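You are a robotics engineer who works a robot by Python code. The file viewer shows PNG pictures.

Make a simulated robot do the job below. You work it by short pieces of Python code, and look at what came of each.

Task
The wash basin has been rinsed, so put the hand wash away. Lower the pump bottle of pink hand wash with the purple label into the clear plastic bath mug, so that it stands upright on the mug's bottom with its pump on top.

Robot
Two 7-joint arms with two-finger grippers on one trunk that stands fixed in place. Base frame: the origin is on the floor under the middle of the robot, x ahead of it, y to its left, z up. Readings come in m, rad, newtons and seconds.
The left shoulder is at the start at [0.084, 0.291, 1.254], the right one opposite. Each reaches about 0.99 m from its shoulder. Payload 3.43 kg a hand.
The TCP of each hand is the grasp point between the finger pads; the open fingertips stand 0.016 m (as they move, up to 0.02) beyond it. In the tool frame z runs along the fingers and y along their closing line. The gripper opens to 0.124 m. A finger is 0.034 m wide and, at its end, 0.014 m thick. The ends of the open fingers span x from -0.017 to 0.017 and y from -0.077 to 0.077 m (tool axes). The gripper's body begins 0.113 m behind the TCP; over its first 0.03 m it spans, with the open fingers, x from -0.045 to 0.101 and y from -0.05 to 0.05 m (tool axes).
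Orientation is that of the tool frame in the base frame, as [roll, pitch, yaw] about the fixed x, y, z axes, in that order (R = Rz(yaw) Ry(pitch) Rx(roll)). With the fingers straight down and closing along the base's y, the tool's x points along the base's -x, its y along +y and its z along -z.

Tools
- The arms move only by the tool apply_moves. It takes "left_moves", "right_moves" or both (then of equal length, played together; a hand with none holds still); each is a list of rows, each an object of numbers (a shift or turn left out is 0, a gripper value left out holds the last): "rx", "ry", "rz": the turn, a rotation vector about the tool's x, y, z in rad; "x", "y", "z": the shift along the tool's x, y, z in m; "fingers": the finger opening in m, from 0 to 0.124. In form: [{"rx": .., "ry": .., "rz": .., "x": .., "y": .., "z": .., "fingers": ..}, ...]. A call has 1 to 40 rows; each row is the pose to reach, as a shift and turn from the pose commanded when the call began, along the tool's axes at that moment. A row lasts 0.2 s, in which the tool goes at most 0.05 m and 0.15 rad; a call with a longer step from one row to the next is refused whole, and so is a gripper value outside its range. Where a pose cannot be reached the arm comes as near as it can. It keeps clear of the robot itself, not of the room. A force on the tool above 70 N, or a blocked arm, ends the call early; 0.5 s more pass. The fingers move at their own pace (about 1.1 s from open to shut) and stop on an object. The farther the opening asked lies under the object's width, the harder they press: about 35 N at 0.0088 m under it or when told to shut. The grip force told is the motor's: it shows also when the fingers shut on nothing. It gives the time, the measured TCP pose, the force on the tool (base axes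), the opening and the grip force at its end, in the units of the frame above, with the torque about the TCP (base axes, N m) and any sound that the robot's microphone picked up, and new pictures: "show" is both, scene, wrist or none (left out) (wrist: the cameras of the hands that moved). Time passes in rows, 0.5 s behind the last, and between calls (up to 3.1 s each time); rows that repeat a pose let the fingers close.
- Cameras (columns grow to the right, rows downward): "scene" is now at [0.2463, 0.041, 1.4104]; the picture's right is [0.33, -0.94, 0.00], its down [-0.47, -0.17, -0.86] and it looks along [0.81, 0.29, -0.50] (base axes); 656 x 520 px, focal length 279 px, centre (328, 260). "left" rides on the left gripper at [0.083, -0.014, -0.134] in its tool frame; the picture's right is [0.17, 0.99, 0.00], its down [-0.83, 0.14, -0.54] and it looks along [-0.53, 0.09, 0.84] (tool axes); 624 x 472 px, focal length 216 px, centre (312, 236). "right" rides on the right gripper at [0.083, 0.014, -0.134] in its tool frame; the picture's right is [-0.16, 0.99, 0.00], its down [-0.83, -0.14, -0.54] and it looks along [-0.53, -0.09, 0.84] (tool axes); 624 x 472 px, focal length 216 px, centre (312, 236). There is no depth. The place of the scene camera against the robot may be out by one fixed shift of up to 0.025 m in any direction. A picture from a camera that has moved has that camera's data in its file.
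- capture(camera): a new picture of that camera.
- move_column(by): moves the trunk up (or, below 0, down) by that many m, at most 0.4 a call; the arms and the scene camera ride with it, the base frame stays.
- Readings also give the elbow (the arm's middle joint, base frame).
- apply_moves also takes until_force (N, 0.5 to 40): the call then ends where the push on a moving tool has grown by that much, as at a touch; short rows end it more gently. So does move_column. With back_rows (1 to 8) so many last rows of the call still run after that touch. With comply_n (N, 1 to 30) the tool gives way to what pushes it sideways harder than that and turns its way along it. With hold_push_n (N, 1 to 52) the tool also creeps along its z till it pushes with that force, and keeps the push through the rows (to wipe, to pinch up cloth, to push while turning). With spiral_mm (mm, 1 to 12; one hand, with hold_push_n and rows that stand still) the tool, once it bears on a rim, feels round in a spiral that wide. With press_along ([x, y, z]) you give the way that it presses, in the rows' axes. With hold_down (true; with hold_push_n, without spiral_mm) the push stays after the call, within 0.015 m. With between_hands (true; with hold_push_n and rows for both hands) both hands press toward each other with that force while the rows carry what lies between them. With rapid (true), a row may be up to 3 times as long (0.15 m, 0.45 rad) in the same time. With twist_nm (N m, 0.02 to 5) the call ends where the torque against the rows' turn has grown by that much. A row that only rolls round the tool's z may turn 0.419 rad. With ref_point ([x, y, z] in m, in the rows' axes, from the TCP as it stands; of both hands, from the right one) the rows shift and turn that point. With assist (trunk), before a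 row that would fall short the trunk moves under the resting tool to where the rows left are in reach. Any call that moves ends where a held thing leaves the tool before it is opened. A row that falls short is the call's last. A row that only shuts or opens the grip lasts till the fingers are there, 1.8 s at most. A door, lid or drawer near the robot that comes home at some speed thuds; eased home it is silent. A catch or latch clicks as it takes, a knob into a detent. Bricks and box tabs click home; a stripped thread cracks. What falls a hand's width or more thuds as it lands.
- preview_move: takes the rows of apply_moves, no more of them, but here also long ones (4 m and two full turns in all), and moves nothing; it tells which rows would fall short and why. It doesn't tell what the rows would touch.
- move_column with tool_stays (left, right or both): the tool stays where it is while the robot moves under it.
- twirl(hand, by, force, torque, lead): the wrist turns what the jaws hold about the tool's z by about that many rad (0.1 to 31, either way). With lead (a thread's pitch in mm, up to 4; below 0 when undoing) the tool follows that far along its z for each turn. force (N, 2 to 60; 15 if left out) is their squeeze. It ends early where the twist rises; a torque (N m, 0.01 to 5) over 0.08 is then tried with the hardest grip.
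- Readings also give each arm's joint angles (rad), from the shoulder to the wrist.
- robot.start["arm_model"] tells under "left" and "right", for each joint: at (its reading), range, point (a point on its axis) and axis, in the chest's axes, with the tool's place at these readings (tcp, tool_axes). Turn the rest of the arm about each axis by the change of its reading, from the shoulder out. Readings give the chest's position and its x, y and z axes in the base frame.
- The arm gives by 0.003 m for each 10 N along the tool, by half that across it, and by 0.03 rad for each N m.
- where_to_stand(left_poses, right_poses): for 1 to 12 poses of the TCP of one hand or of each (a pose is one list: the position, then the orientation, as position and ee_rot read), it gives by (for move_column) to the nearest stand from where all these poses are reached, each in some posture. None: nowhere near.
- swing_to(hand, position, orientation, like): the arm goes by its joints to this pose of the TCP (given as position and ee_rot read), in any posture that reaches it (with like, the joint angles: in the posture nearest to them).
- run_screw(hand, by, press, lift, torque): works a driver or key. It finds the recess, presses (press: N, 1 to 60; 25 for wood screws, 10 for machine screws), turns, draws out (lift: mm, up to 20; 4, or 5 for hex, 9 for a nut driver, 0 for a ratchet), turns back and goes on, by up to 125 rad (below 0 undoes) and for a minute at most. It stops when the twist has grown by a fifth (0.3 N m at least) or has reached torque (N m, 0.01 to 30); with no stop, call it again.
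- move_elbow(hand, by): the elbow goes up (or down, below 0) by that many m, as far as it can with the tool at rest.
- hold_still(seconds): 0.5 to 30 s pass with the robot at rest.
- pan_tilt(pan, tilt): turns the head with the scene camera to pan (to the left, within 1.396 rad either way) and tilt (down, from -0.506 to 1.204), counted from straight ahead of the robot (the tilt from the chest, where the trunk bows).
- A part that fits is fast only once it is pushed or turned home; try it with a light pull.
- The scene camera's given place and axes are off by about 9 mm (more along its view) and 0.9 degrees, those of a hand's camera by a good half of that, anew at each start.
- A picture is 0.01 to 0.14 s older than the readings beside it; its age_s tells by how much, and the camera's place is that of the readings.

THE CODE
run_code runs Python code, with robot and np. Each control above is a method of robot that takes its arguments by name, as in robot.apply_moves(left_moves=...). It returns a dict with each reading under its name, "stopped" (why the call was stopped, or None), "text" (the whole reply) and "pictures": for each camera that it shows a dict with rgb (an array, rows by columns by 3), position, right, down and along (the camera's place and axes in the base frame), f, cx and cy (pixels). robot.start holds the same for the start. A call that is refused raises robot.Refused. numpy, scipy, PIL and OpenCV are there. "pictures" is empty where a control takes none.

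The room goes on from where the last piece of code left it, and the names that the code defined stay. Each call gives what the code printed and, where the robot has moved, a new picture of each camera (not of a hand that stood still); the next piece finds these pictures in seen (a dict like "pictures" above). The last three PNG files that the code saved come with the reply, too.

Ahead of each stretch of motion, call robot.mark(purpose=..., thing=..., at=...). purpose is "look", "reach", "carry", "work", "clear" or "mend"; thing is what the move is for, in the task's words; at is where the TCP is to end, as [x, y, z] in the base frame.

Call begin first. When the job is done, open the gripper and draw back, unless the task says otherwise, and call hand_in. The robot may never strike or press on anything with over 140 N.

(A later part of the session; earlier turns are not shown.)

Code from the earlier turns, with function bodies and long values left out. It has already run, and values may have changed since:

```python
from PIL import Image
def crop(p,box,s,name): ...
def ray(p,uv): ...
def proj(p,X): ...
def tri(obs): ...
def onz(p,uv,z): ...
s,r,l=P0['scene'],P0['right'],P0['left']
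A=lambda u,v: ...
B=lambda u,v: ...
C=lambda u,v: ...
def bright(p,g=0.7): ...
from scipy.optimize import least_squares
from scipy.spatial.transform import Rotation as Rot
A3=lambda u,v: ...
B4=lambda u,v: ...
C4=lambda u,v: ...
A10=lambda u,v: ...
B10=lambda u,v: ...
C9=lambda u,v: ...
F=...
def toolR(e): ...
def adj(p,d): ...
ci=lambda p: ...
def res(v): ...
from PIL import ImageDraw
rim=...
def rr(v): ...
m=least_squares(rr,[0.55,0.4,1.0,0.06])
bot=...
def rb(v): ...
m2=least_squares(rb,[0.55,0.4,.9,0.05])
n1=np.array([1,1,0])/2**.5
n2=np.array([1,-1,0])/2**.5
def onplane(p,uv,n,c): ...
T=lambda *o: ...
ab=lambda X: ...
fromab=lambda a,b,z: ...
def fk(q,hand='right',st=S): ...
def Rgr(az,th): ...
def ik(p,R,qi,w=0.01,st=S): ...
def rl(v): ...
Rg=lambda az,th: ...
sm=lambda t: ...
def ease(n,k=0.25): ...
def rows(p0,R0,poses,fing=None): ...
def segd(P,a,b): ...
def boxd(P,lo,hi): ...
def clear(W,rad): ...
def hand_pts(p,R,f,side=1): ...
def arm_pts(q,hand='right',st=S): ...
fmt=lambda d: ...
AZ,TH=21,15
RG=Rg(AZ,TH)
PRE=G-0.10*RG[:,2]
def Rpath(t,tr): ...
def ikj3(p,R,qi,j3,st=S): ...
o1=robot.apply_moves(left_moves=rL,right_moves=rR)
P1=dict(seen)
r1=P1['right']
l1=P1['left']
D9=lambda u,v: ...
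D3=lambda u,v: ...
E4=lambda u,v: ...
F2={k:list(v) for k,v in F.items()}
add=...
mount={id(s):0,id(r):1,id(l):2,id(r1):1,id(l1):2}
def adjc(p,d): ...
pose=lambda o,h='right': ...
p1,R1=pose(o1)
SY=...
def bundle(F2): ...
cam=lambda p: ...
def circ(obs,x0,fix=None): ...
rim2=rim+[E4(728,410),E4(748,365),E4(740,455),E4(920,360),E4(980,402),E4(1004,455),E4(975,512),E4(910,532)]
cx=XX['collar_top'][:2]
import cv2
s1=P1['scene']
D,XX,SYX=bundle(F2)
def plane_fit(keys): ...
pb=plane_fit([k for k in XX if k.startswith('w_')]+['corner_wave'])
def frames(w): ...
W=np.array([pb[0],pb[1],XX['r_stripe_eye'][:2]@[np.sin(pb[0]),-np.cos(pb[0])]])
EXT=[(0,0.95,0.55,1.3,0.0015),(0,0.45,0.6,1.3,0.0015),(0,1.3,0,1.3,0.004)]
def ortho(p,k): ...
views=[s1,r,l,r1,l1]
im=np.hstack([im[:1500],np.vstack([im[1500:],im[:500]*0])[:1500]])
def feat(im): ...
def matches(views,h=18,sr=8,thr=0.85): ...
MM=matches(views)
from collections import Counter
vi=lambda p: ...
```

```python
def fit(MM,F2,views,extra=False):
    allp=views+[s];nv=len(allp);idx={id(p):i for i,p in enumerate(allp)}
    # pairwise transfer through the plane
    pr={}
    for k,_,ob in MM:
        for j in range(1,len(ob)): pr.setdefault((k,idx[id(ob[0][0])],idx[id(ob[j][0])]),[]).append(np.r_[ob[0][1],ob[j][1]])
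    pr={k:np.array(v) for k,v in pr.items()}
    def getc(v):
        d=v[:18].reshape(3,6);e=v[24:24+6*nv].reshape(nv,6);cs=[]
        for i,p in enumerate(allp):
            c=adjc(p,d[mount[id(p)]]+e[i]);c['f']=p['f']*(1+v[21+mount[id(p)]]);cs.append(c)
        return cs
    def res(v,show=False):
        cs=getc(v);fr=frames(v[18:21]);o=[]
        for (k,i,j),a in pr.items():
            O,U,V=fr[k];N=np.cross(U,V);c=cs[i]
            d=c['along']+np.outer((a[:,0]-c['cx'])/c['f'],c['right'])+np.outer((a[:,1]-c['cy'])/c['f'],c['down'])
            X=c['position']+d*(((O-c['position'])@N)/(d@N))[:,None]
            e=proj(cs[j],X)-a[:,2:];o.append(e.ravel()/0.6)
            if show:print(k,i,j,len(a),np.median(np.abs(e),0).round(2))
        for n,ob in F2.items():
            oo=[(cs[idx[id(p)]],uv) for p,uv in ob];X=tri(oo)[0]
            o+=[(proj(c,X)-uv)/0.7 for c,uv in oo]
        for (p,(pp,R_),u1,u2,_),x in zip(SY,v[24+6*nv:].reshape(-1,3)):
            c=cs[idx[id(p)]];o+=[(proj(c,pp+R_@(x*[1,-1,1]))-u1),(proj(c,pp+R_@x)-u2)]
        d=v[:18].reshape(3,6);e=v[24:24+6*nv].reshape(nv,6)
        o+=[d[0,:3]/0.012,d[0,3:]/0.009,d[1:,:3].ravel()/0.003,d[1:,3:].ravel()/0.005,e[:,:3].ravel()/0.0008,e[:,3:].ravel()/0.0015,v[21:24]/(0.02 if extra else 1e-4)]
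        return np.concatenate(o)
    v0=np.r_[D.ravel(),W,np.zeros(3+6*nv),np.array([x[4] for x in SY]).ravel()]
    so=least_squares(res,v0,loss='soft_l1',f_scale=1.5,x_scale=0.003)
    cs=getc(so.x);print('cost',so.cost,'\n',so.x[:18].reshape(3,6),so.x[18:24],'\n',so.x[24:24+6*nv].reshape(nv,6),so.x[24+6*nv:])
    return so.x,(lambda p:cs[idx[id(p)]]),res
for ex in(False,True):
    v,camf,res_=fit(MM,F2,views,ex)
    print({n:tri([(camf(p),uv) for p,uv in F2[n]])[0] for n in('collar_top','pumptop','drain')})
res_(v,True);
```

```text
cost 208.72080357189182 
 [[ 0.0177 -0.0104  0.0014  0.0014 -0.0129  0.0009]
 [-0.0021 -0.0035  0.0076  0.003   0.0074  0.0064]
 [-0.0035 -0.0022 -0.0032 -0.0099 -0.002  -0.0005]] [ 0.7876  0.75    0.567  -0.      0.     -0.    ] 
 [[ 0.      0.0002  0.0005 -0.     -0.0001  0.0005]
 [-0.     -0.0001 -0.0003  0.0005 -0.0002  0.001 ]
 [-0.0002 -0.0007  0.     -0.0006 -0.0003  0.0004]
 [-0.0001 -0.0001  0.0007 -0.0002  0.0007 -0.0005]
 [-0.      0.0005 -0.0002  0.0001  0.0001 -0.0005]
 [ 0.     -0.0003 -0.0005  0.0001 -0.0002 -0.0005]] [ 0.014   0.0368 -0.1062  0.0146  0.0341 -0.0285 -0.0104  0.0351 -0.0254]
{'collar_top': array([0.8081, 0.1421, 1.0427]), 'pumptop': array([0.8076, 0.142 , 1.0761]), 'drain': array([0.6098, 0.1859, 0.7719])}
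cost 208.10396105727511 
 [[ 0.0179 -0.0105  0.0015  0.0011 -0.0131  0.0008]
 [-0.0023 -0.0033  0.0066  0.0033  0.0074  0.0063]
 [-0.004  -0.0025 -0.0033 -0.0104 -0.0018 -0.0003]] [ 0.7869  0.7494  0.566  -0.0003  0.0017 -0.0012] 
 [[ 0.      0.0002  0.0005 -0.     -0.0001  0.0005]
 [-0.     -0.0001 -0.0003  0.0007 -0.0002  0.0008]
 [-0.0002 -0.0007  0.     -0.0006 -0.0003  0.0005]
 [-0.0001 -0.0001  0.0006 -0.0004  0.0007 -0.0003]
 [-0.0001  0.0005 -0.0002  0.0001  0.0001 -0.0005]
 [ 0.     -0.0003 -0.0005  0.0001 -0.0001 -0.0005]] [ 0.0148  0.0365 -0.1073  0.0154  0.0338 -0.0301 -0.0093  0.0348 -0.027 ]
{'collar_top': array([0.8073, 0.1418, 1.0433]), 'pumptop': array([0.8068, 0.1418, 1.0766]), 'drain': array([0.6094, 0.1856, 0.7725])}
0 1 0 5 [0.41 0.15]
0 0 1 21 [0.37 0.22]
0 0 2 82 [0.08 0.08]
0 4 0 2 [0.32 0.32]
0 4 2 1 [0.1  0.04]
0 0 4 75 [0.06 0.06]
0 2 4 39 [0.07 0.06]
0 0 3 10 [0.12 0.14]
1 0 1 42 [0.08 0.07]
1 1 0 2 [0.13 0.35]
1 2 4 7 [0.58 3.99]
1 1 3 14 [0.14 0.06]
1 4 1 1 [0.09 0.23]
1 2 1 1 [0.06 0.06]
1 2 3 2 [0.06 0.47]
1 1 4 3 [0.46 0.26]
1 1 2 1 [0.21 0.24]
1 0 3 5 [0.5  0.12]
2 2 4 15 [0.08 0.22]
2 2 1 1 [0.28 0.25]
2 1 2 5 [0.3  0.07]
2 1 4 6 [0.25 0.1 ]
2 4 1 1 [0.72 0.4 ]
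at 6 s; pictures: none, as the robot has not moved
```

```python
v,camf,res_=fit(MM,F2,views,False);D=v[:18].reshape(3,6);W=v[18:21]
c1,c2=0.750,0.567
RIM=circ(rim2,m.x)[0];BOT=circ(bot+[D3(355,980),D3(335,1070),D3(270,1160),D3(320,938)],m2.x)[0];print('rim',RIM,'bot',BOT)
CT=tri([(camf(p),uv) for p,uv in F2['collar_top']])[0]
G=np.array([CT[0]+0.001,CT[1],1.0415])
E=ease(8,0.35)
robot.mark(purpose='reach',thing='pump bottle of pink hand wash',at=[float(x) for x in G])
o2=robot.apply_moves(right_moves=rows(PRE,RG,[(PRE+(G-PRE)*t,RG) for t in E],0.07+(0.056-0.07)*E))
print(o2['text'],G)
```

```text
cost 208.72080357189182 
 [[ 0.0177 -0.0104  0.0014  0.0014 -0.0129  0.0009]
 [-0.0021 -0.0035  0.0076  0.003   0.0074  0.0064]
 [-0.0035 -0.0022 -0.0032 -0.0099 -0.002  -0.0005]] [ 0.7876  0.75    0.567  -0.      0.     -0.    ] 
 [[ 0.      0.0002  0.0005 -0.     -0.0001  0.0005]
 [-0.     -0.0001 -0.0003  0.0005 -0.0002  0.001 ]
 [-0.0002 -0.0007  0.     -0.0006 -0.0003  0.0004]
 [-0.0001 -0.0001  0.0007 -0.0002  0.0007 -0.0005]
 [-0.      0.0005 -0.0002  0.0001  0.0001 -0.0005]
 [ 0.     -0.0003 -0.0005  0.0001 -0.0002 -0.0005]] [ 0.014   0.0368 -0.1062  0.0146  0.0341 -0.0285 -0.0104  0.0351 -0.0254]
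rim [0.5686 0.3812 1.0104 0.0612] bot [0.568  0.3807 0.905  0.0473]
time: 8.0
left_position: [0.3303, 0.5181, 1.1497]
left_ee_rot: [3.141, -0.001, -3.141]
left_force: [0.2, 0.2, 0.4]
left_torque: [-0.01, 0.0, 0.01]
left_grip_width: 0.124
left_gripper_force: 0.1
left_joint angles: [0.803, 2.302, -0.093, 2.271, -1.236, 0.674, 2.25]
left_elbow: [0.0486, 0.5801, 1.5059]
right_position: [0.8081, 0.1416, 1.0416]
right_ee_rot: [3.135, -1.31, 0.37]
right_force: [0.6, 0.4, -0.1]
right_torque: [-0.02, 0.03, -0.01]
right_grip_width: 0.0565
right_gripper_force: 0.1
right_joint angles: [2.166, -0.068, -2.046, 1.288, -0.236, -0.862, -0.909]
right_elbow: [0.4645, -0.237, 1.2639]
right joints allow a turn about the tool's z of: [3.665, 0.0]
trunk travel left (down, up): [-0.411, 0.18]
chest position: [0.0679, 0.0005, 1.2632]
chest axes: [[0.8638, 0.0, -0.5039], [0.0, 1.0, 0.0], [0.5039, 0.0, 0.8638]]
head pan, tilt: [0.339, 0.527] [0.8091 0.1421 1.0415]
at 8 s; pictures: scene, right
```

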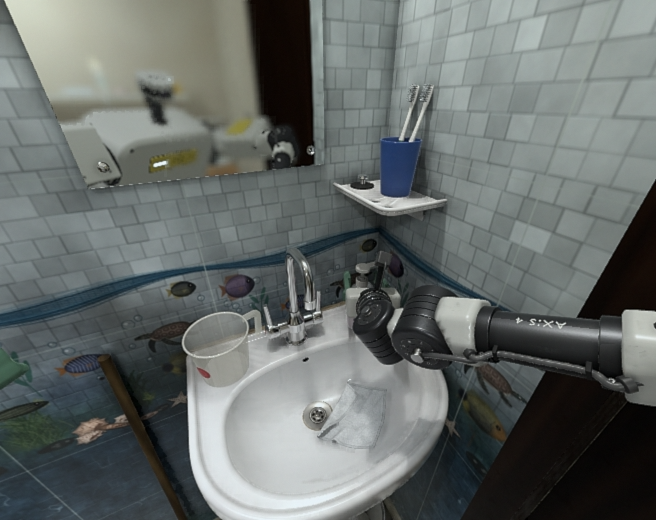

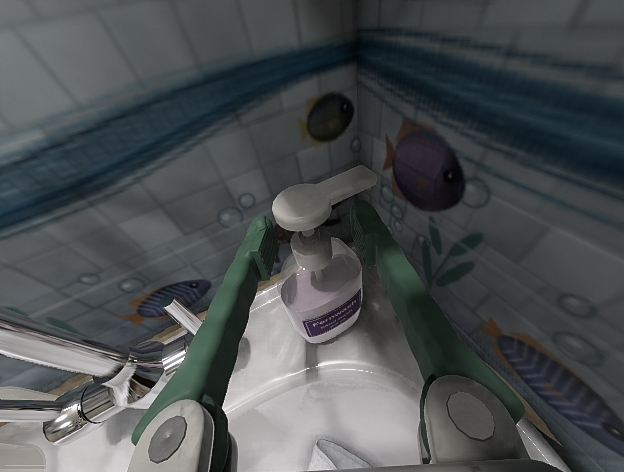

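```python
P2=dict(seen);r2=P2['right'];mount[id(r2)]=1
def overlay(p,box,sc_,curves,name):
    im=Image.fromarray(bright(p)).crop(box);im=im.resize((im.width*sc_,im.height*sc_),Image.BICUBIC);d=ImageDraw.Draw(im)
    for X,col in curves:
        uv=(proj(cam(p),X)-box[:2])*sc_;d.line([tuple(u) for u in uv],fill=col,width=1)
    im.save(name)
ring=lambda c,z,rad:np.array([[c[0]+rad*np.cos(t),c[1]+rad*np.sin(t),z] for t in np.linspace(0,2*np.pi,50)])
p2,R2=pose(o2)
pad=lambda p,R,y:p+np.array([[.015,y,.018],[.015,y,-.025],[-.015,y,-.025],[-.015,y,.018],[.015,y,.018]])@R.T
overlay(r2,(230,150,410,350),7,[(ring(CT,CT[2],.0141),'red'),(ring(CT,CT[2]-.018,.0141),'red'),(pad(p2,R2,.028),'yellow'),(pad(p2,R2,-.028),'yellow')],'a.png')
```

```text
at 8 s; pictures: a.png
```

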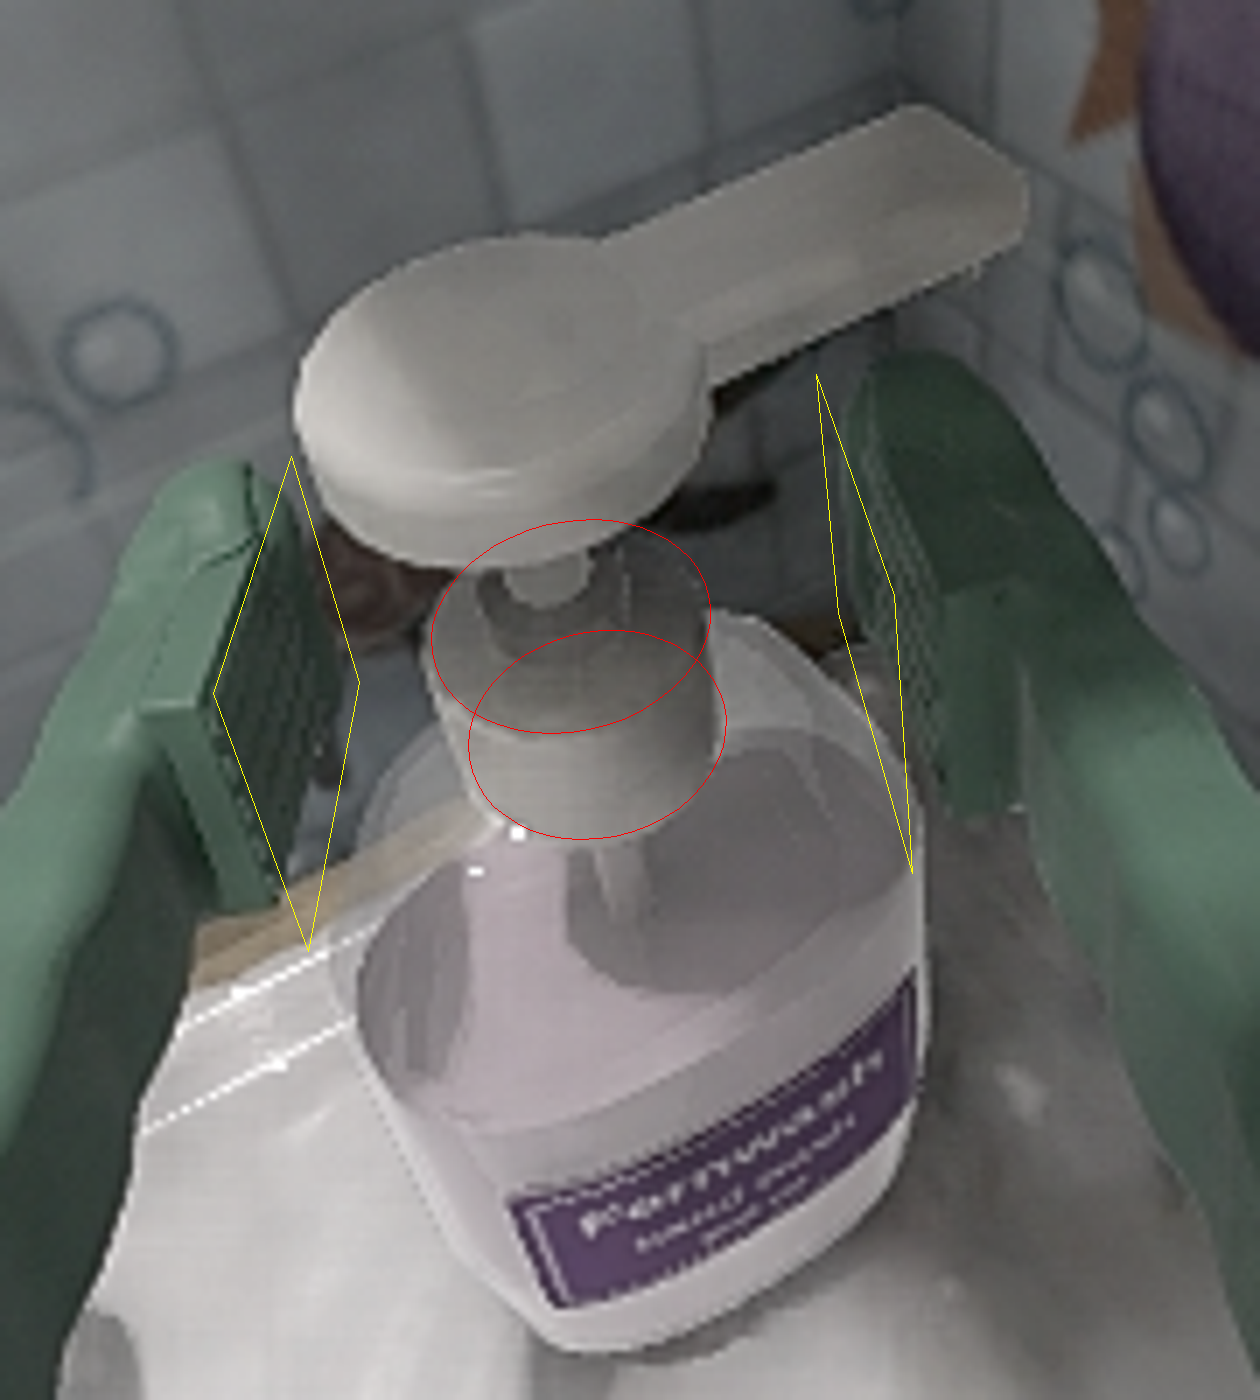

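```python
G2=G+RG@np.array([0,-0.001,0])
robot.mark(purpose='reach',thing='pump bottle of pink hand wash',at=[float(x) for x in G2])
o3=robot.apply_moves(right_moves=rows(G,RG,[(G2,RG)]*3,[0.042,0.031,0.019]))
print(o3['text'])
```

```text
time: 9.8
left_position: [0.3297, 0.5197, 1.1497]
left_ee_rot: [3.141, -0.001, -3.141]
left_force: [-0.4, -0.2, 0.0]
left_mean force: [-0.03, -0.13, -0.18]
left_torque: [0.0, 0.01, 0.0]
left_grip_width: 0.124
left_gripper_force: 0.0
left_joint angles: [0.803, 2.302, -0.093, 2.271, -1.236, 0.672, 2.25]
left_elbow: [0.0486, 0.5801, 1.5059]
right_position: [0.8075, 0.1426, 1.0449]
right_ee_rot: [3.097, -1.321, 0.406]
right_force: [0.8, 0.3, 6.7]
right_mean force: [0.91, -0.86, 4.55]
right_torque: [-0.16, -0.16, -0.04]
right_grip_width: 0.0209
right_gripper_force: 7.8
right_joint angles: [2.168, -0.073, -2.051, 1.286, -0.234, -0.871, -0.913]
right_elbow: [0.4665, -0.2333, 1.2639]
right joints allow a turn about the tool's z of: [3.665, 0.0]
trunk travel left (down, up): [-0.411, 0.18]
chest position: [0.0667, -0.0001, 1.2635]
chest axes: [[0.8643, 0.0, -0.503], [0.0, 1.0, 0.0], [0.503, 0.0, 0.8643]]
head pan, tilt: [0.339, 0.527]
at 10 s; pictures: scene, right
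```

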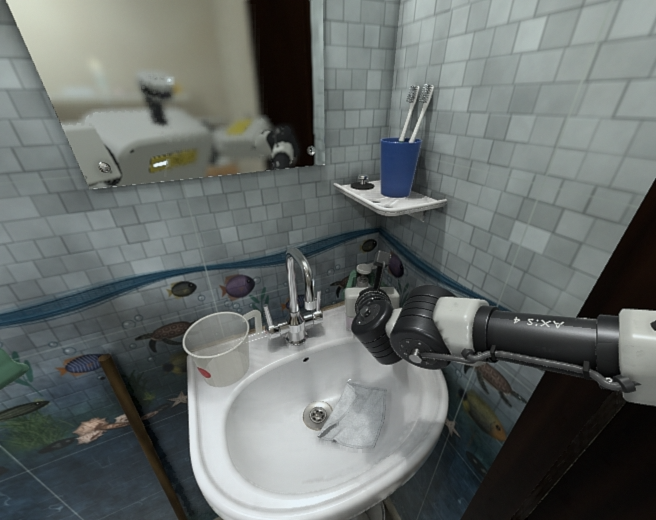

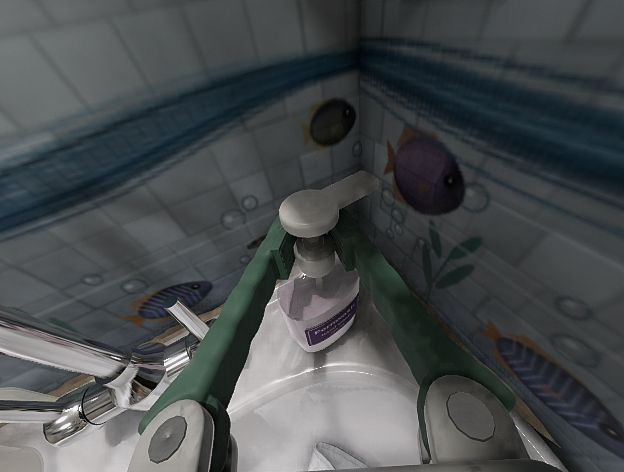

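```python
P3=dict(seen);r3=P3['right'];mount[id(r3)]=1
p3,R3=pose(o3)
overlay(r3,(230,160,410,360),7,[(ring(CT,CT[2],.0141),'red'),(ring(CT,CT[2]-.018,.0141),'red'),(pad(p3,R3,.0105),'yellow'),(pad(p3,R3,-.0105),'yellow')],'a.png')
cl=robot.capture(camera='left');l3=cl['pictures']['left'];mount[id(l3)]=2
print(cl['text'])
crop(np.hstack([bright(l1)[295:405,50:170],bright(l3)[295:405,50:170]]),(0,0,240,110),8,'b.png')
```

```text
taken
at 10 s; pictures: a.png, b.png
```

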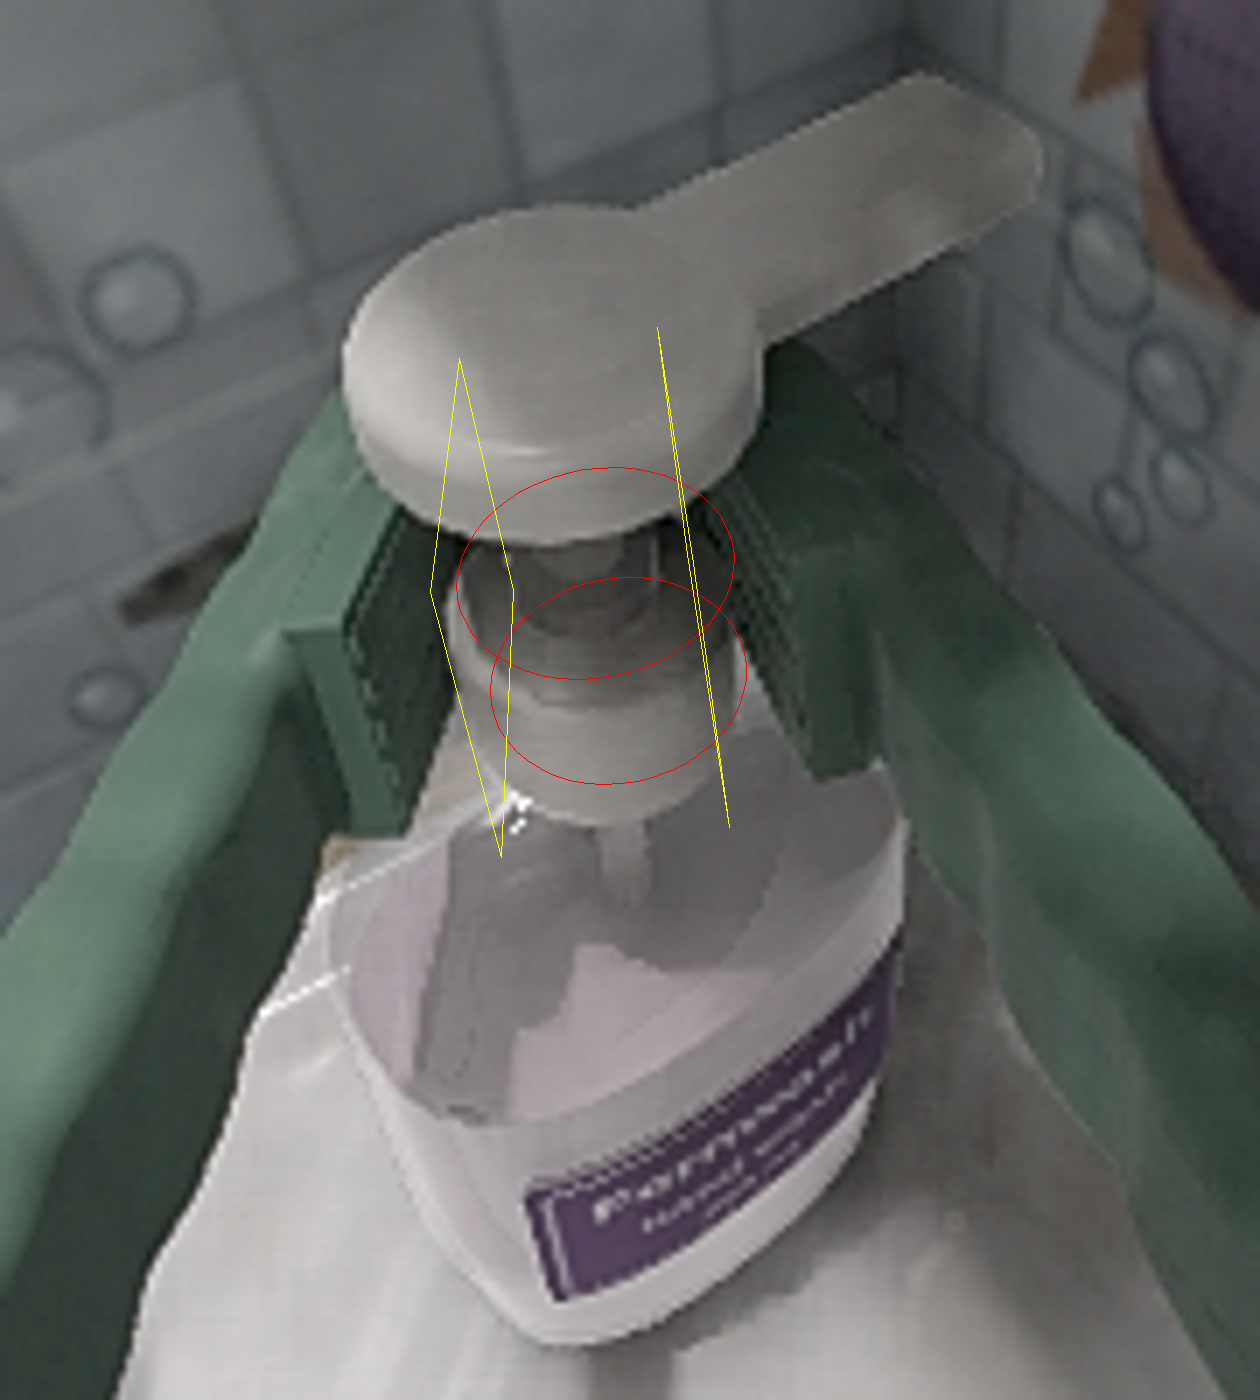

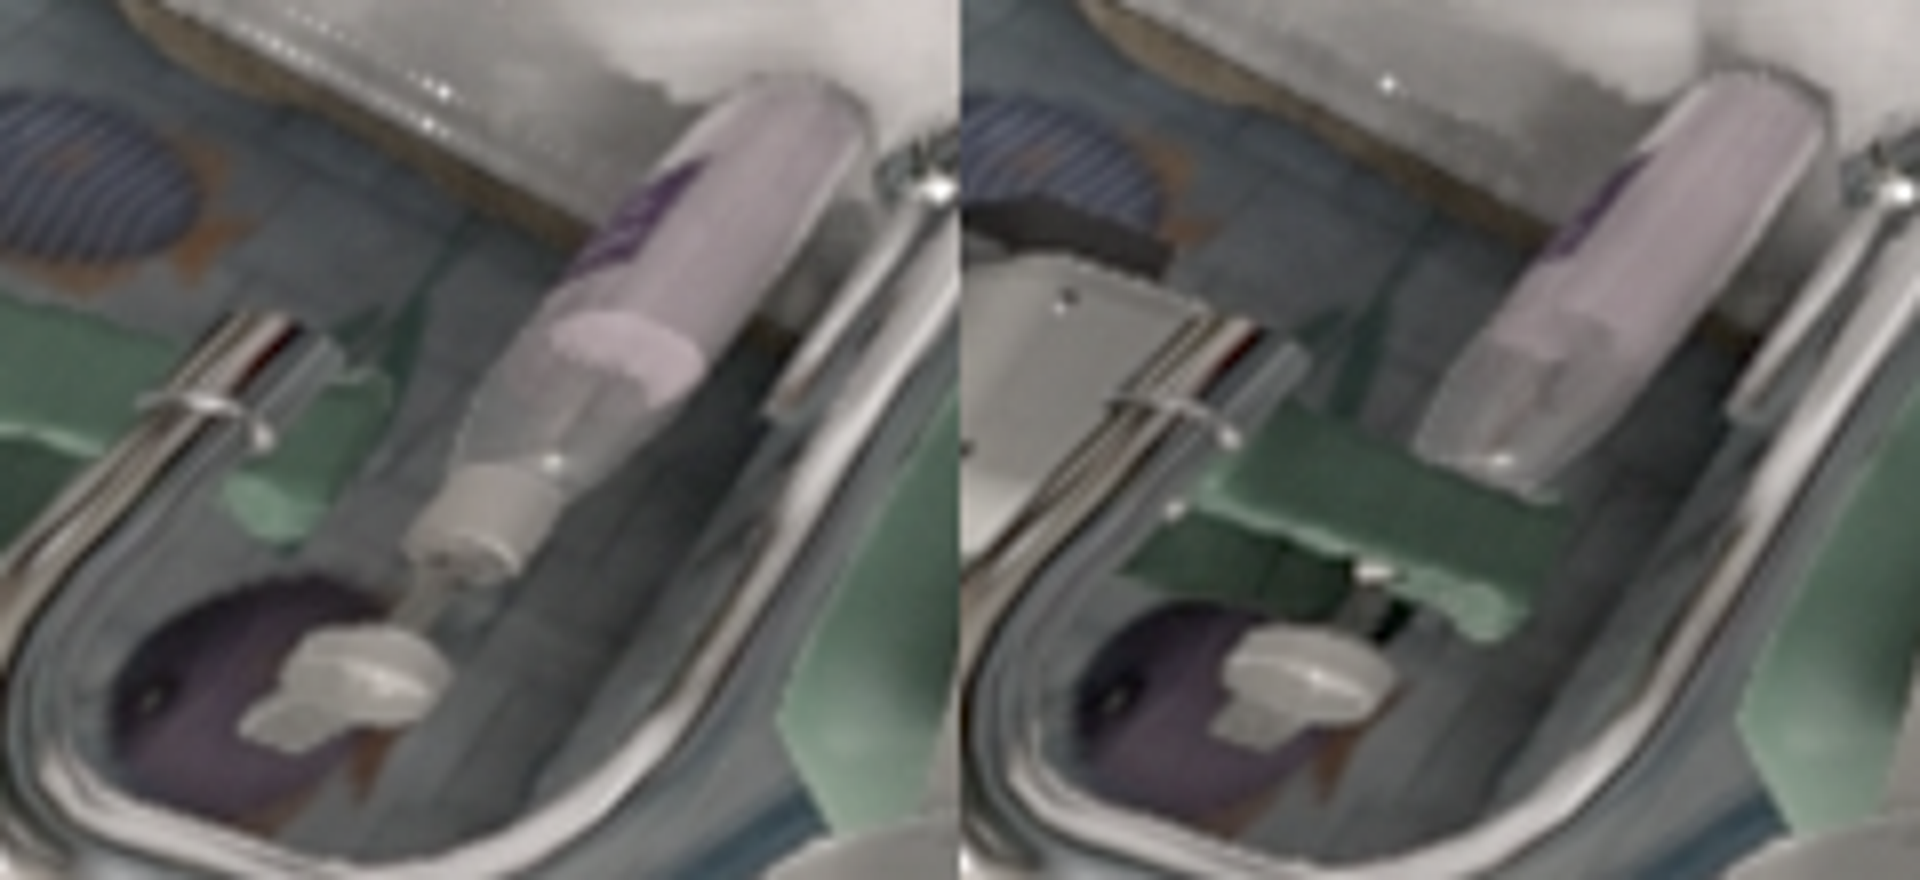

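```python
G7=lambda u,v:(r2,np.array([230+u/7,150+v/7]))
H7=lambda u,v:(r3,np.array([230+u/7,160+v/7]))
L8=lambda u,v:(l1,np.array([50+u/8,295+v/8])) if u<960 else (l3,np.array([50+(u-960)/8,295+v/8]))
T=lambda *o:tri([(cam(p),uv) for p,uv in o])
mod={'tl':T(*F2['label_tl'],G7(508,1195)),'bl':T(*F2['label_bl'],G7(560,1310)),'nf':T(D9(715,135),G7(915,103)),'nn':T(D9(797,188),G7(1028,185)),'top':T(*F2['pumptop'])}
for k,x in mod.items():print(k,x)
def dist_ring(p,uv,X):
    u=proj(cam(p),X);a=u[:-1];b=u[1:];t=np.clip(((uv-a)*(b-a)).sum(1)/((b-a)**2).sum(1),0,1);return np.linalg.norm(uv-a-t[:,None]*(b-a),axis=1).min()
hb2=[G7(322,490),G7(380,548),G7(470,571),G7(560,555),G7(650,505),G7(712,420)]
cb2=[G7(470,805),G7(560,845),G7(650,833),G7(712,760)]
ct2=[G7(420,650),G7(450,712),G7(540,738),G7(630,718),G7(700,625)]
print(circ(hb2,[*CT[:2],1.068,.017],CT[:2]),circ(cb2,[*CT[:2],1.025,.014],CT[:2]),circ(ct2,[*CT[:2],1.042,.014],CT[:2]))
def bpose(pts,rings):
    def f(v):
        Rm=Rot.from_rotvec(v[3:]).as_matrix();tf=lambda X:(X-CT)@Rm.T+CT+v[:3];o=[]
        for k,(p,uv) in pts:o+=list(proj(cam(p),tf(mod[k][0]))-uv)
        for z,rad,obs in rings:o+=[dist_ring(p,uv,tf(ring(CT,z,rad))) for p,uv in obs]
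        return np.array(o)
    so=least_squares(f,np.zeros(6),x_scale=[.01]*3+[.1]*3);return so.x,so.fun.std()
b2=bpose([('tl',G7(508,1195)),('bl',G7(560,1310)),('nf',G7(915,103)),('nn',G7(1028,185)),('top',L8(362,688)),('bl',L8(708,158))],[(1.0685,.0171,hb2),(1.0247,.014,cb2),(1.0427,.014,ct2)])
b3=bpose([('tl',H7(525,1192)),('bl',H7(558,1303)),('nf',H7(920,73)),('nn',H7(1043,145)),('top',L8(1304,688)),('bl',L8(1655,152))],
 [(1.0685,.0171,[H7(362,460),H7(430,520),H7(540,545),H7(650,520),H7(730,465),H7(763,390)]),(1.0247,.014,[H7(490,775),H7(600,825),H7(680,800),H7(735,730)]),(1.0427,.014,[H7(447,610),H7(480,675),H7(570,708),H7(670,688),H7(730,610)])])
for b in(b2,b3):print(b[0][:3],np.degrees(b[0][3:]),b[1])
print('collar top in tool',R3.T@(CT+b3[0][:3]-p3),R2.T@(CT+b2[0][:3]-p2))
```

```text
tl (array([0.7741, 0.1501, 0.9744]), [array([0.1, 0.2]), array([0.3, 0.3]), array([-0., -0.]), array([-0.2,  0.5]), array([ 0.5, -0.4])])
bl (array([0.7725, 0.1493, 0.9384]), [array([-0.3,  0.1]), array([0.2, 0.1]), array([-0.4, -0.3]), array([0.3, 0.1]), array([ 0.2, -0.8])])
nf (array([0.8513, 0.1153, 1.0748]), [array([-0.1,  0.1]), array([ 0.1, -0.1])])
nn (array([0.8378, 0.1032, 1.0752]), [array([-0.1,  0.1]), array([ 0.2, -0.2])])
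top (array([0.8077, 0.1421, 1.0759]), [array([0.2, 0.5]), array([0. , 0.1]), array([ 0.1, -0.1]), array([-0.1,  0.7]), array([-0.4,  1. ])])
(array([0.8081, 0.1421, 1.0697, 0.0177]), np.float64(0.0005)) (array([0.8081, 0.1421, 1.0256, 0.0153]), np.float64(0.0007)) (array([0.8081, 0.1421, 1.0432, 0.0147]), np.float64(0.0007))
[-0.0013  0.0003  0.0008] [-0.6516  0.1622 -1.2158] 0.4268865080187309
[-0.0053 -0.0014  0.0021] [2.085  1.1319 5.4159] 0.3939585141720773
collar top in tool [-0.0014  0.0002 -0.005 ] [ 0.0016 -0.0012 -0.0014]
at 10 s; pictures: none, as the robot has not moved
```

```python
G3=G2+np.array([0,0,0.003])
robot.mark(purpose='reach',thing='pump bottle of pink hand wash',at=[float(x) for x in G3])
o4=robot.apply_moves(right_moves=rows(G2,RG,[(G3,RG)],[0.012]))
print(o4['text'])
```

```text
time: 10.6
left_position: [0.3303, 0.5199, 1.15]
left_ee_rot: [3.141, -0.001, -3.141]
left_force: [-0.5, 0.1, 0.4]
left_torque: [0.02, -0.02, 0.03]
left_grip_width: 0.124
left_gripper_force: 0.1
left_joint angles: [0.803, 2.302, -0.093, 2.269, -1.236, 0.672, 2.25]
left_elbow: [0.0486, 0.5801, 1.5059]
right_position: [0.8078, 0.1412, 1.0461]
right_ee_rot: [3.12, -1.314, 0.387]
right_force: [1.0, -0.4, 2.4]
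right_torque: [-0.06, -0.14, 0.02]
right_grip_width: 0.0198
right_gripper_force: 29.2
right_joint angles: [2.171, -0.068, -2.046, 1.292, -0.236, -0.862, -0.913]
right_elbow: [0.4655, -0.2394, 1.2663]
right joints allow a turn about the tool's z of: [3.665, 0.0]
trunk travel left (down, up): [-0.411, 0.18]
chest position: [0.0664, -0.0001, 1.2648]
chest axes: [[0.8639, 0.0, -0.5037], [0.0, 1.0, 0.0001], [0.5037, -0.0001, 0.8639]]
head pan, tilt: [0.339, 0.527]
at 11 s; pictures: scene
```

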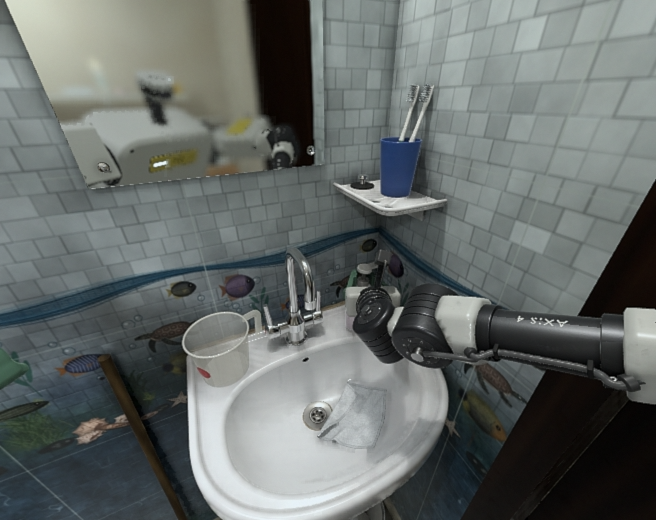

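```python
from scipy.interpolate import CubicSpline,PchipInterpolator
r4=robot.capture(camera='right')['pictures']['right'];mount[id(r4)]=1
overlay(r4,(230,160,410,360),5,[],'a.png')
print('spout',ab(T(A(600,592),B(443,592),C(340,560))[0]),'lever',ab(T(*F2['leverR'])[0]),ab(T(*F2['leverL'])[0]),'mug',ab(RIM[:3]),ab(G3))
MC=(RIM[:2]+BOT[:2])/2
AZ2=45
OV=np.r_[MC,1.175]+0.005*np.array([np.cos(np.radians(AZ2)),np.sin(np.radians(AZ2)),0])
wp=np.array([[*ab(G3),21],[0.083,0.098,1.07,21],[0.16,0.138,1.097,21],[0.228,0.195,1.128,23],[0.252,0.27,1.158,30],[0.218,0.36,1.18,39],[0.145,0.418,1.183,44],[*ab(OV),AZ2]])
sL=np.r_[0,np.cumsum(np.linalg.norm(np.diff(wp[:,:3],axis=0),axis=1))];sp=PchipInterpolator(sL,wp)
E=ease(30,0.25)
carry=[(fromab(*sp(t*sL[-1])[:3]),Rg(sp(t*sL[-1])[3],TH)) for t in E]
def bottle_pts(p,R):
    Rz=R@RG.T;u=Rz@np.array([np.cos(-.68),np.sin(-.68),0]);c=p-0.005*R[:,2]
    P=[c+u*k+[0,0,z] for k in(-.018,.018) for z in(-.115,-.09,-.065,-.04)]+[c+[0,0,.03],c+u*.04+[0,0,.03]]
    return np.array(P),np.array([.025]*8+[.018,.014])
q=np.array(o4['right_joint angles'])
low=[(OV-[0,0,d],carry[-1][1]) for d in(.04,.08,.13)]
for i,(p,R) in enumerate(carry+low):
    q,e=ik(p,R,q,0.01)
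    if i%2==0:
        w=[]
        for j3 in(-2.3,-2.0,-1.7,-1.4):
            qq,ee=ikj3(p,R,q,j3);w.append(round(min(clear(*arm_pts(qq)).values()),3) if ee<0.004 else None)
        print(i,q.round(2),round(e,3),'hand',round(min(clear(*hand_pts(p,R,0.02)).values()),3),'bottle',fmt(clear(*bottle_pts(p,R))),'| arm',round(min(clear(*arm_pts(q)).values()),3),w)
print(robot.preview_move(right_moves=rows(G3,RG,carry+low))['text'])
```

```text
spout [0.1666 0.2637 1.0812] lever [0.06   0.2021 1.0272] [0.0598 0.3296 1.0283] mug [0.0784 0.4345 1.0104] [0.077  0.0963 1.0445]
0 [ 2.17 -0.07 -2.03  1.29 -0.25 -0.86 -0.91] 0.0 hand 0.031 bottle back:0.047 right:0.039 shelf:0.105 tap:0.116 lever:0.054 basin:-0.002 | arm 0.019 [0.049, 0.016, 0.007, 0.027]
2 [ 2.19 -0.05 -2.    1.32 -0.28 -0.86 -0.9 ] 0.0 hand 0.016 bottle back:0.049 right:0.040 shelf:0.091 tap:0.116 lever:0.054 basin:0.012 | arm 0.017 [0.051, 0.016, 0.005, 0.023]
4 [ 2.21 -0.02 -1.97  1.38 -0.33 -0.89 -0.89] 0.0 hand 0.001 bottle back:0.060 right:0.044 shelf:0.079 tap:0.113 lever:0.052 basin:0.028 | arm 0.013 [0.054, 0.016, 0.002, 0.019]
6 [ 2.23  0.04 -1.91  1.56 -0.42 -1.   -0.84] 0.0 hand 0.013 bottle back:0.096 right:0.062 shelf:0.079 tap:0.101 lever:0.056 basin:0.039 | arm 0.009 [0.062, 0.017, 0.006, 0.021]
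8 [ 2.19  0.1  -1.79  1.75 -0.6  -1.14 -0.78] 0.0 hand 0.055 bottle back:0.141 right:0.088 shelf:0.085 tap:0.066 lever:0.080 basin:0.053 | arm 0.014 [0.087, 0.032, 0.015, 0.031]
10 [ 2.08  0.14 -1.58  1.9  -0.89 -1.26 -0.71] 0.001 hand 0.056 bottle back:0.180 right:0.118 shelf:0.073 tap:0.047 lever:0.114 basin:0.069 | arm 0.022 [0.129, 0.045, 0.024, 0.034]
12 [ 1.8   0.07 -1.22  1.98 -1.26 -1.41 -0.74] 0.001 hand 0.041 bottle back:0.205 right:0.154 shelf:0.069 tap:0.039 lever:0.135 basin:0.086 | arm 0.037 [0.191, 0.073, 0.026, 0.023]
14 [ 1.5  -0.09 -0.9   2.05 -1.38 -1.54 -1.08] 0.001 hand 0.036 bottle back:0.218 right:0.200 shelf:0.090 tap:0.042 lever:0.153 basin:0.105 | arm 0.077 [0.189, 0.113, 0.039, 0.062]
16 [ 1.44 -0.2  -0.85  2.05 -1.39 -1.55 -1.2 ] 0.0 hand 0.045 bottle back:0.212 right:0.247 shelf:0.122 tap:0.032 lever:0.152 basin:0.119 | arm 0.103 [0.187, 0.153, 0.058, 0.058]
18 [ 1.6  -0.21 -0.99  1.98 -1.28 -1.45 -1.12] 0.001 hand 0.054 bottle back:0.190 right:0.294 shelf:0.161 tap:0.039 lever:0.126 basin:0.130 | arm 0.079 [0.191, 0.182, 0.072, 0.086]
20 [ 1.82 -0.18 -1.2   1.88 -0.99 -1.3  -1.12] 0.001 hand 0.077 bottle back:0.159 right:0.332 shelf:0.198 tap:0.061 lever:0.101 basin:0.133 | arm 0.053 [0.203, 0.194, 0.081, 0.042]
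22 [ 1.96 -0.22 -1.34  1.73 -0.73 -1.15 -1.19] 0.0 hand 0.098 bottle back:0.115 right:0.361 shelf:0.227 tap:0.083 lever:0.077 basin:0.134 | arm 0.057 [None, 0.174, 0.09, 0.056]
24 [ 2.02 -0.27 -1.42  1.59 -0.59 -1.06 -1.24] 0.0 hand 0.086 bottle back:0.079 right:0.374 shelf:0.240 tap:0.095 lever:0.062 basin:0.132 | arm 0.072 [None, 0.151, 0.1, 0.073]
26 [ 2.05 -0.32 -1.46  1.48 -0.51 -0.98 -1.27] 0.0 hand 0.06 bottle back:0.052 right:0.379 shelf:0.246 tap:0.101 lever:0.056 basin:0.129 | arm 0.087 [None, 0.137, 0.109, 0.088]
28 [ 2.06 -0.34 -1.48  1.42 -0.48 -0.95 -1.29] 0.0 hand 0.046 bottle back:0.038 right:0.381 shelf:0.247 tap:0.105 lever:0.055 basin:0.127 | arm 0.095 [None, None, 0.114, 0.096]
30 [ 2.04 -0.34 -1.59  1.41 -0.36 -0.94 -1.3 ] 0.0 hand 0.045 bottle back:0.037 right:0.381 shelf:0.255 tap:0.101 lever:0.047 basin:0.086 | arm 0.095 [None, 0.122, 0.103, 0.105]
32 [ 1.99 -0.36 -1.84  1.35 -0.12 -0.92 -1.3 ] 0.0 hand 0.045 bottle back:0.037 right:0.381 shelf:0.291 tap:0.100 lever:0.047 basin:-0.004 | arm 0.105 [None, 0.115, 0.102, 0.088]
every row is in reach
at 11 s; pictures: scene, a.png
```

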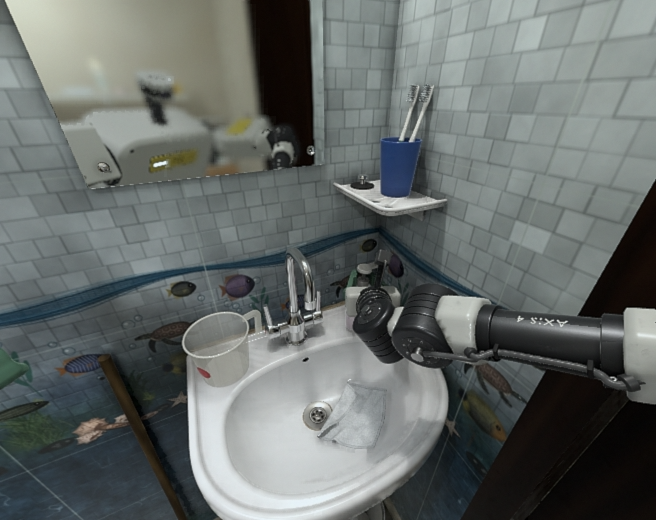

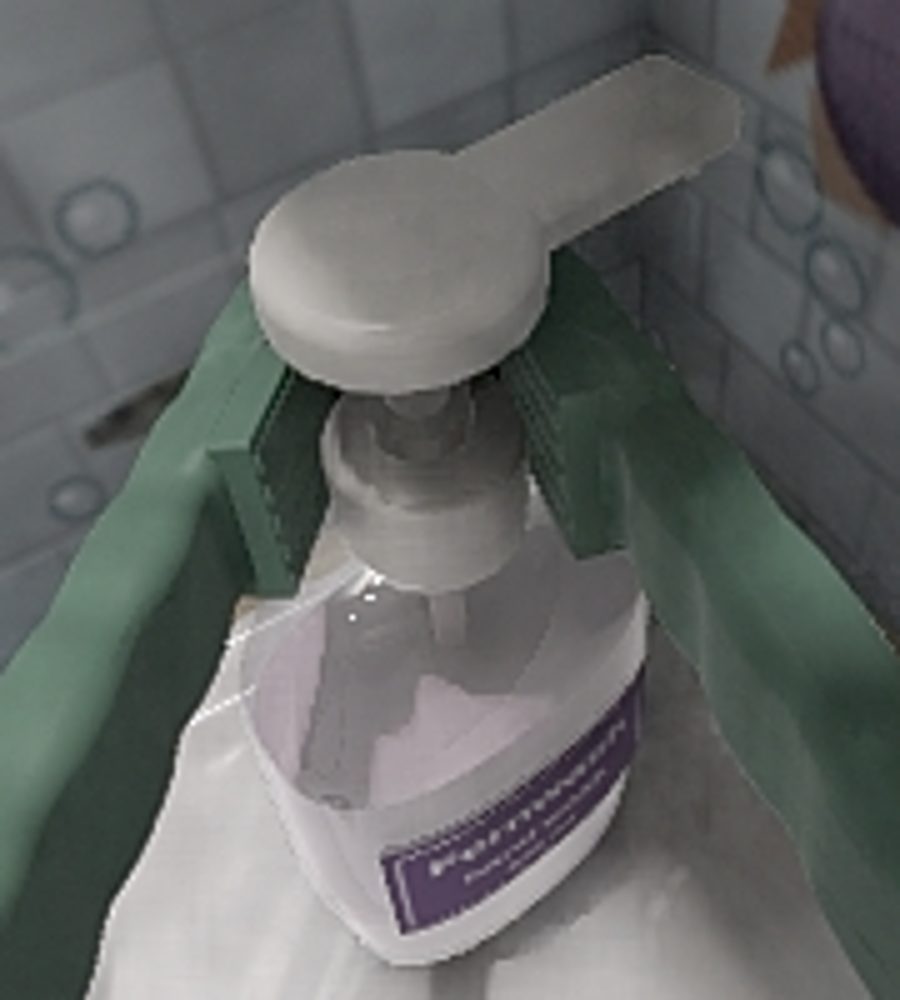

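```python
scn=cam(s1)
X=onplane(scn,np.array([1003,551])/3,n1,c1);print('shelf',ab(X),ab(onplane(scn,np.array([1005,560])/3,n1,c1)),ab(onplane(scn,[446,200],n2,c2)),ab(onplane(scn,[445,205],n2,c2)),ab(onz(scn,[390,210.5],X[2])))
wp=np.array([[*ab(G3),21],[0.083,0.098,1.059,21],[0.16,0.142,1.067,19],[0.232,0.198,1.102,22],[0.256,0.27,1.145,30],[0.222,0.36,1.176,39],[0.147,0.42,1.183,44],[*ab(OV),AZ2]])
sL=np.r_[0,np.cumsum(np.linalg.norm(np.diff(wp[:,:3],axis=0),axis=1))];sp=PchipInterpolator(sL,wp)
E=ease(30,0.28)
carry=[(fromab(*sp(t*sL[-1])[:3]),Rg(sp(t*sL[-1])[3],TH)) for t in E]
q=np.array(o4['right_joint angles'])
for i,(p,R) in enumerate(carry):
    q,e=ik(p,R,q,0.01)
    print(i,ab(p),'hand',round(min(clear(*hand_pts(p,R,0.02)).values()),3),'bottle',round(min(clear(*bottle_pts(p,R)).values()),3),'arm',round(min(clear(*arm_pts(q)).values()),3))
print(robot.preview_move(right_moves=rows(G3,RG,carry+low))['text'])
```

```text
shelf [0.     0.1335 1.2572] [0.     0.1318 1.2504] [0.1902 0.     1.2567] [0.1904 0.     1.2473] [0.1916 0.1246 1.2572]
0 [0.0775 0.0964 1.0462] hand 0.031 bottle -0.003 arm 0.019
1 [0.0791 0.0967 1.0515] hand 0.026 bottle 0.003 arm 0.018
2 [0.0821 0.0977 1.0584] hand 0.019 bottle 0.01 arm 0.016
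3 [0.088  0.1    1.0606] hand 0.017 bottle 0.012 arm 0.014
4 [0.0983 0.1049 1.0623] hand 0.016 bottle 0.014 arm 0.013
5 [0.1136 0.1133 1.0634] hand 0.021 bottle 0.015 arm 0.012
6 [0.1334 0.1251 1.0644] hand 0.035 bottle 0.016 arm 0.012
7 [0.1552 0.1389 1.0663] hand 0.048 bottle 0.018 arm 0.013
8 [0.1768 0.1527 1.0713] hand 0.05 bottle 0.023 arm 0.015
9 [0.1988 0.1667 1.0801] hand 0.053 bottle 0.031 arm 0.019
10 [0.2183 0.1817 1.091 ] hand 0.053 bottle 0.042 arm 0.025
11 [0.2322 0.1984 1.1022] hand 0.048 bottle 0.043 arm 0.033
12 [0.2424 0.2179 1.1148] hand 0.04 bottle 0.042 arm 0.042
13 [0.2509 0.2398 1.1287] hand 0.038 bottle 0.045 arm 0.055
14 [0.2556 0.2625 1.1415] hand 0.04 bottle 0.044 arm 0.067
15 [0.2545 0.2854 1.1517] hand 0.047 bottle 0.039 arm 0.075
16 [0.2476 0.3098 1.1614] hand 0.046 bottle 0.035 arm 0.08
17 [0.237  0.3339 1.1696] hand 0.05 bottle 0.037 arm 0.08
18 [0.2247 0.3557 1.1752] hand 0.058 bottle 0.044 arm 0.074
19 [0.2104 0.3752 1.1783] hand 0.07 bottle 0.055 arm 0.066
20 [0.1908 0.3941 1.1808] hand 0.084 bottle 0.066 arm 0.06
21 [0.1683 0.4101 1.1824] hand 0.096 bottle 0.078 arm 0.06
22 [0.1477 0.4198 1.183 ] hand 0.102 bottle 0.077 arm 0.064
23 [0.1296 0.4255 1.1824] hand 0.1 bottle 0.069 arm 0.07
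24 [0.1133 0.4297 1.1809] hand 0.084 bottle 0.063 arm 0.077
25 [0.0995 0.4323 1.1791] hand 0.07 bottle 0.059 arm 0.083
26 [0.0884 0.4338 1.1774] hand 0.059 bottle 0.051 arm 0.088
27 [0.0803 0.4343 1.1761] hand 0.051 bottle 0.043 arm 0.093
28 [0.0754 0.4345 1.1753] hand 0.046 bottle 0.038 arm 0.095
29 [0.0738 0.4345 1.175 ] hand 0.045 bottle 0.037 arm 0.096
every row is in reach
at 11 s; pictures: scene
```

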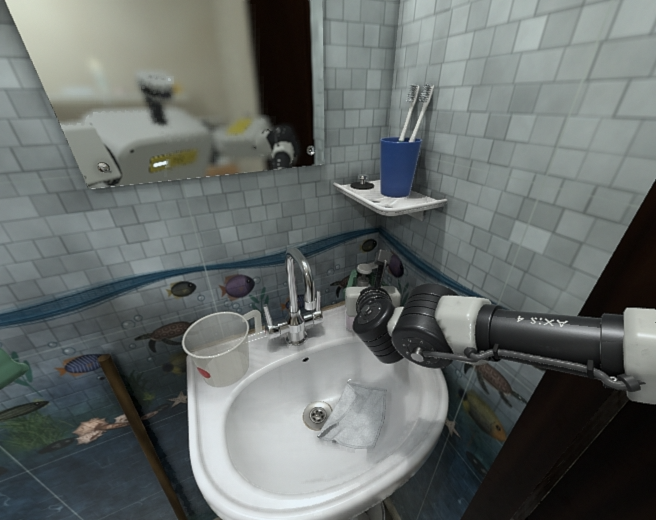

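```python
G4=fromab(0.083,0.098,1.064)
robot.mark(purpose='carry',thing='pump bottle of pink hand wash',at=[float(x) for x in G4])
o5=robot.apply_moves(right_moves=rows(G3,RG,[(G3+(G4-G3)*t,RG) for t in ease(4,0.4)]))
print(o5['text'])
```

```text
time: 11.8
left_position: [0.3307, 0.52, 1.1499]
left_ee_rot: [3.141, -0.001, -3.141]
left_force: [-0.2, 0.0, -0.9]
left_torque: [-0.03, -0.02, 0.04]
left_grip_width: 0.124
left_gripper_force: 0.1
left_joint angles: [0.803, 2.302, -0.093, 2.269, -1.236, 0.674, 2.25]
left_elbow: [0.0486, 0.5801, 1.5059]
right_position: [0.8024, 0.1382, 1.0629]
right_ee_rot: [3.139, -1.31, 0.368]
right_force: [0.5, 0.2, -1.1]
right_torque: [0.05, -0.01, 0.0]
right_grip_width: 0.0198
right_gripper_force: 28.5
right_joint angles: [2.194, -0.042, -2.0, 1.339, -0.286, -0.873, -0.902]
right_elbow: [0.4666, -0.2483, 1.2796]
right joints allow a turn about the tool's z of: [3.665, 0.0]
trunk travel left (down, up): [-0.411, 0.18]
chest position: [0.0668, -0.0, 1.2648]
chest axes: [[0.8637, 0.0, -0.504], [0.0, 1.0, 0.0], [0.504, 0.0, 0.8637]]
head pan, tilt: [0.339, 0.527]
at 12 s; pictures: scene, right
```

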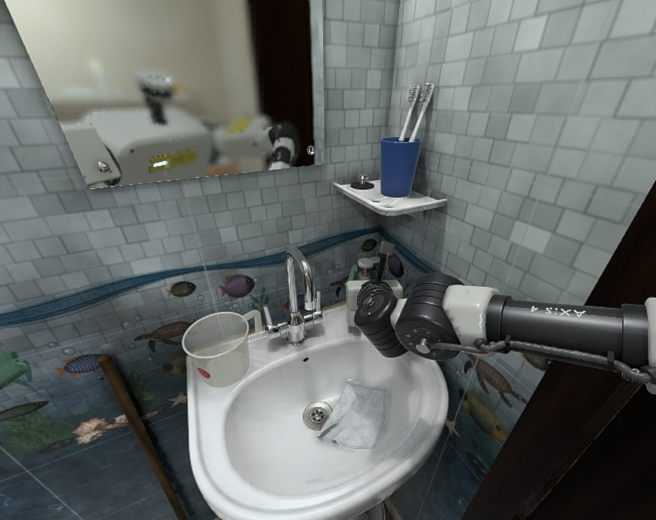

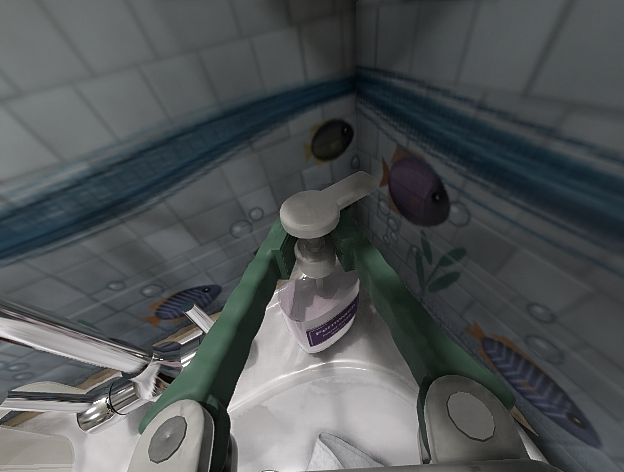

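```python
r5=seen['right'];mount[id(r5)]=1;p5,R5=pose(o5)
l5=robot.capture(camera='left')['pictures']['left'];mount[id(l5)]=2
overlay(r5,(230,160,410,360),7,[],'a.png')
overlay(l5,(50,295,170,405),8,[],'b.png')
```

```text
at 12 s; pictures: a.png, b.png
```

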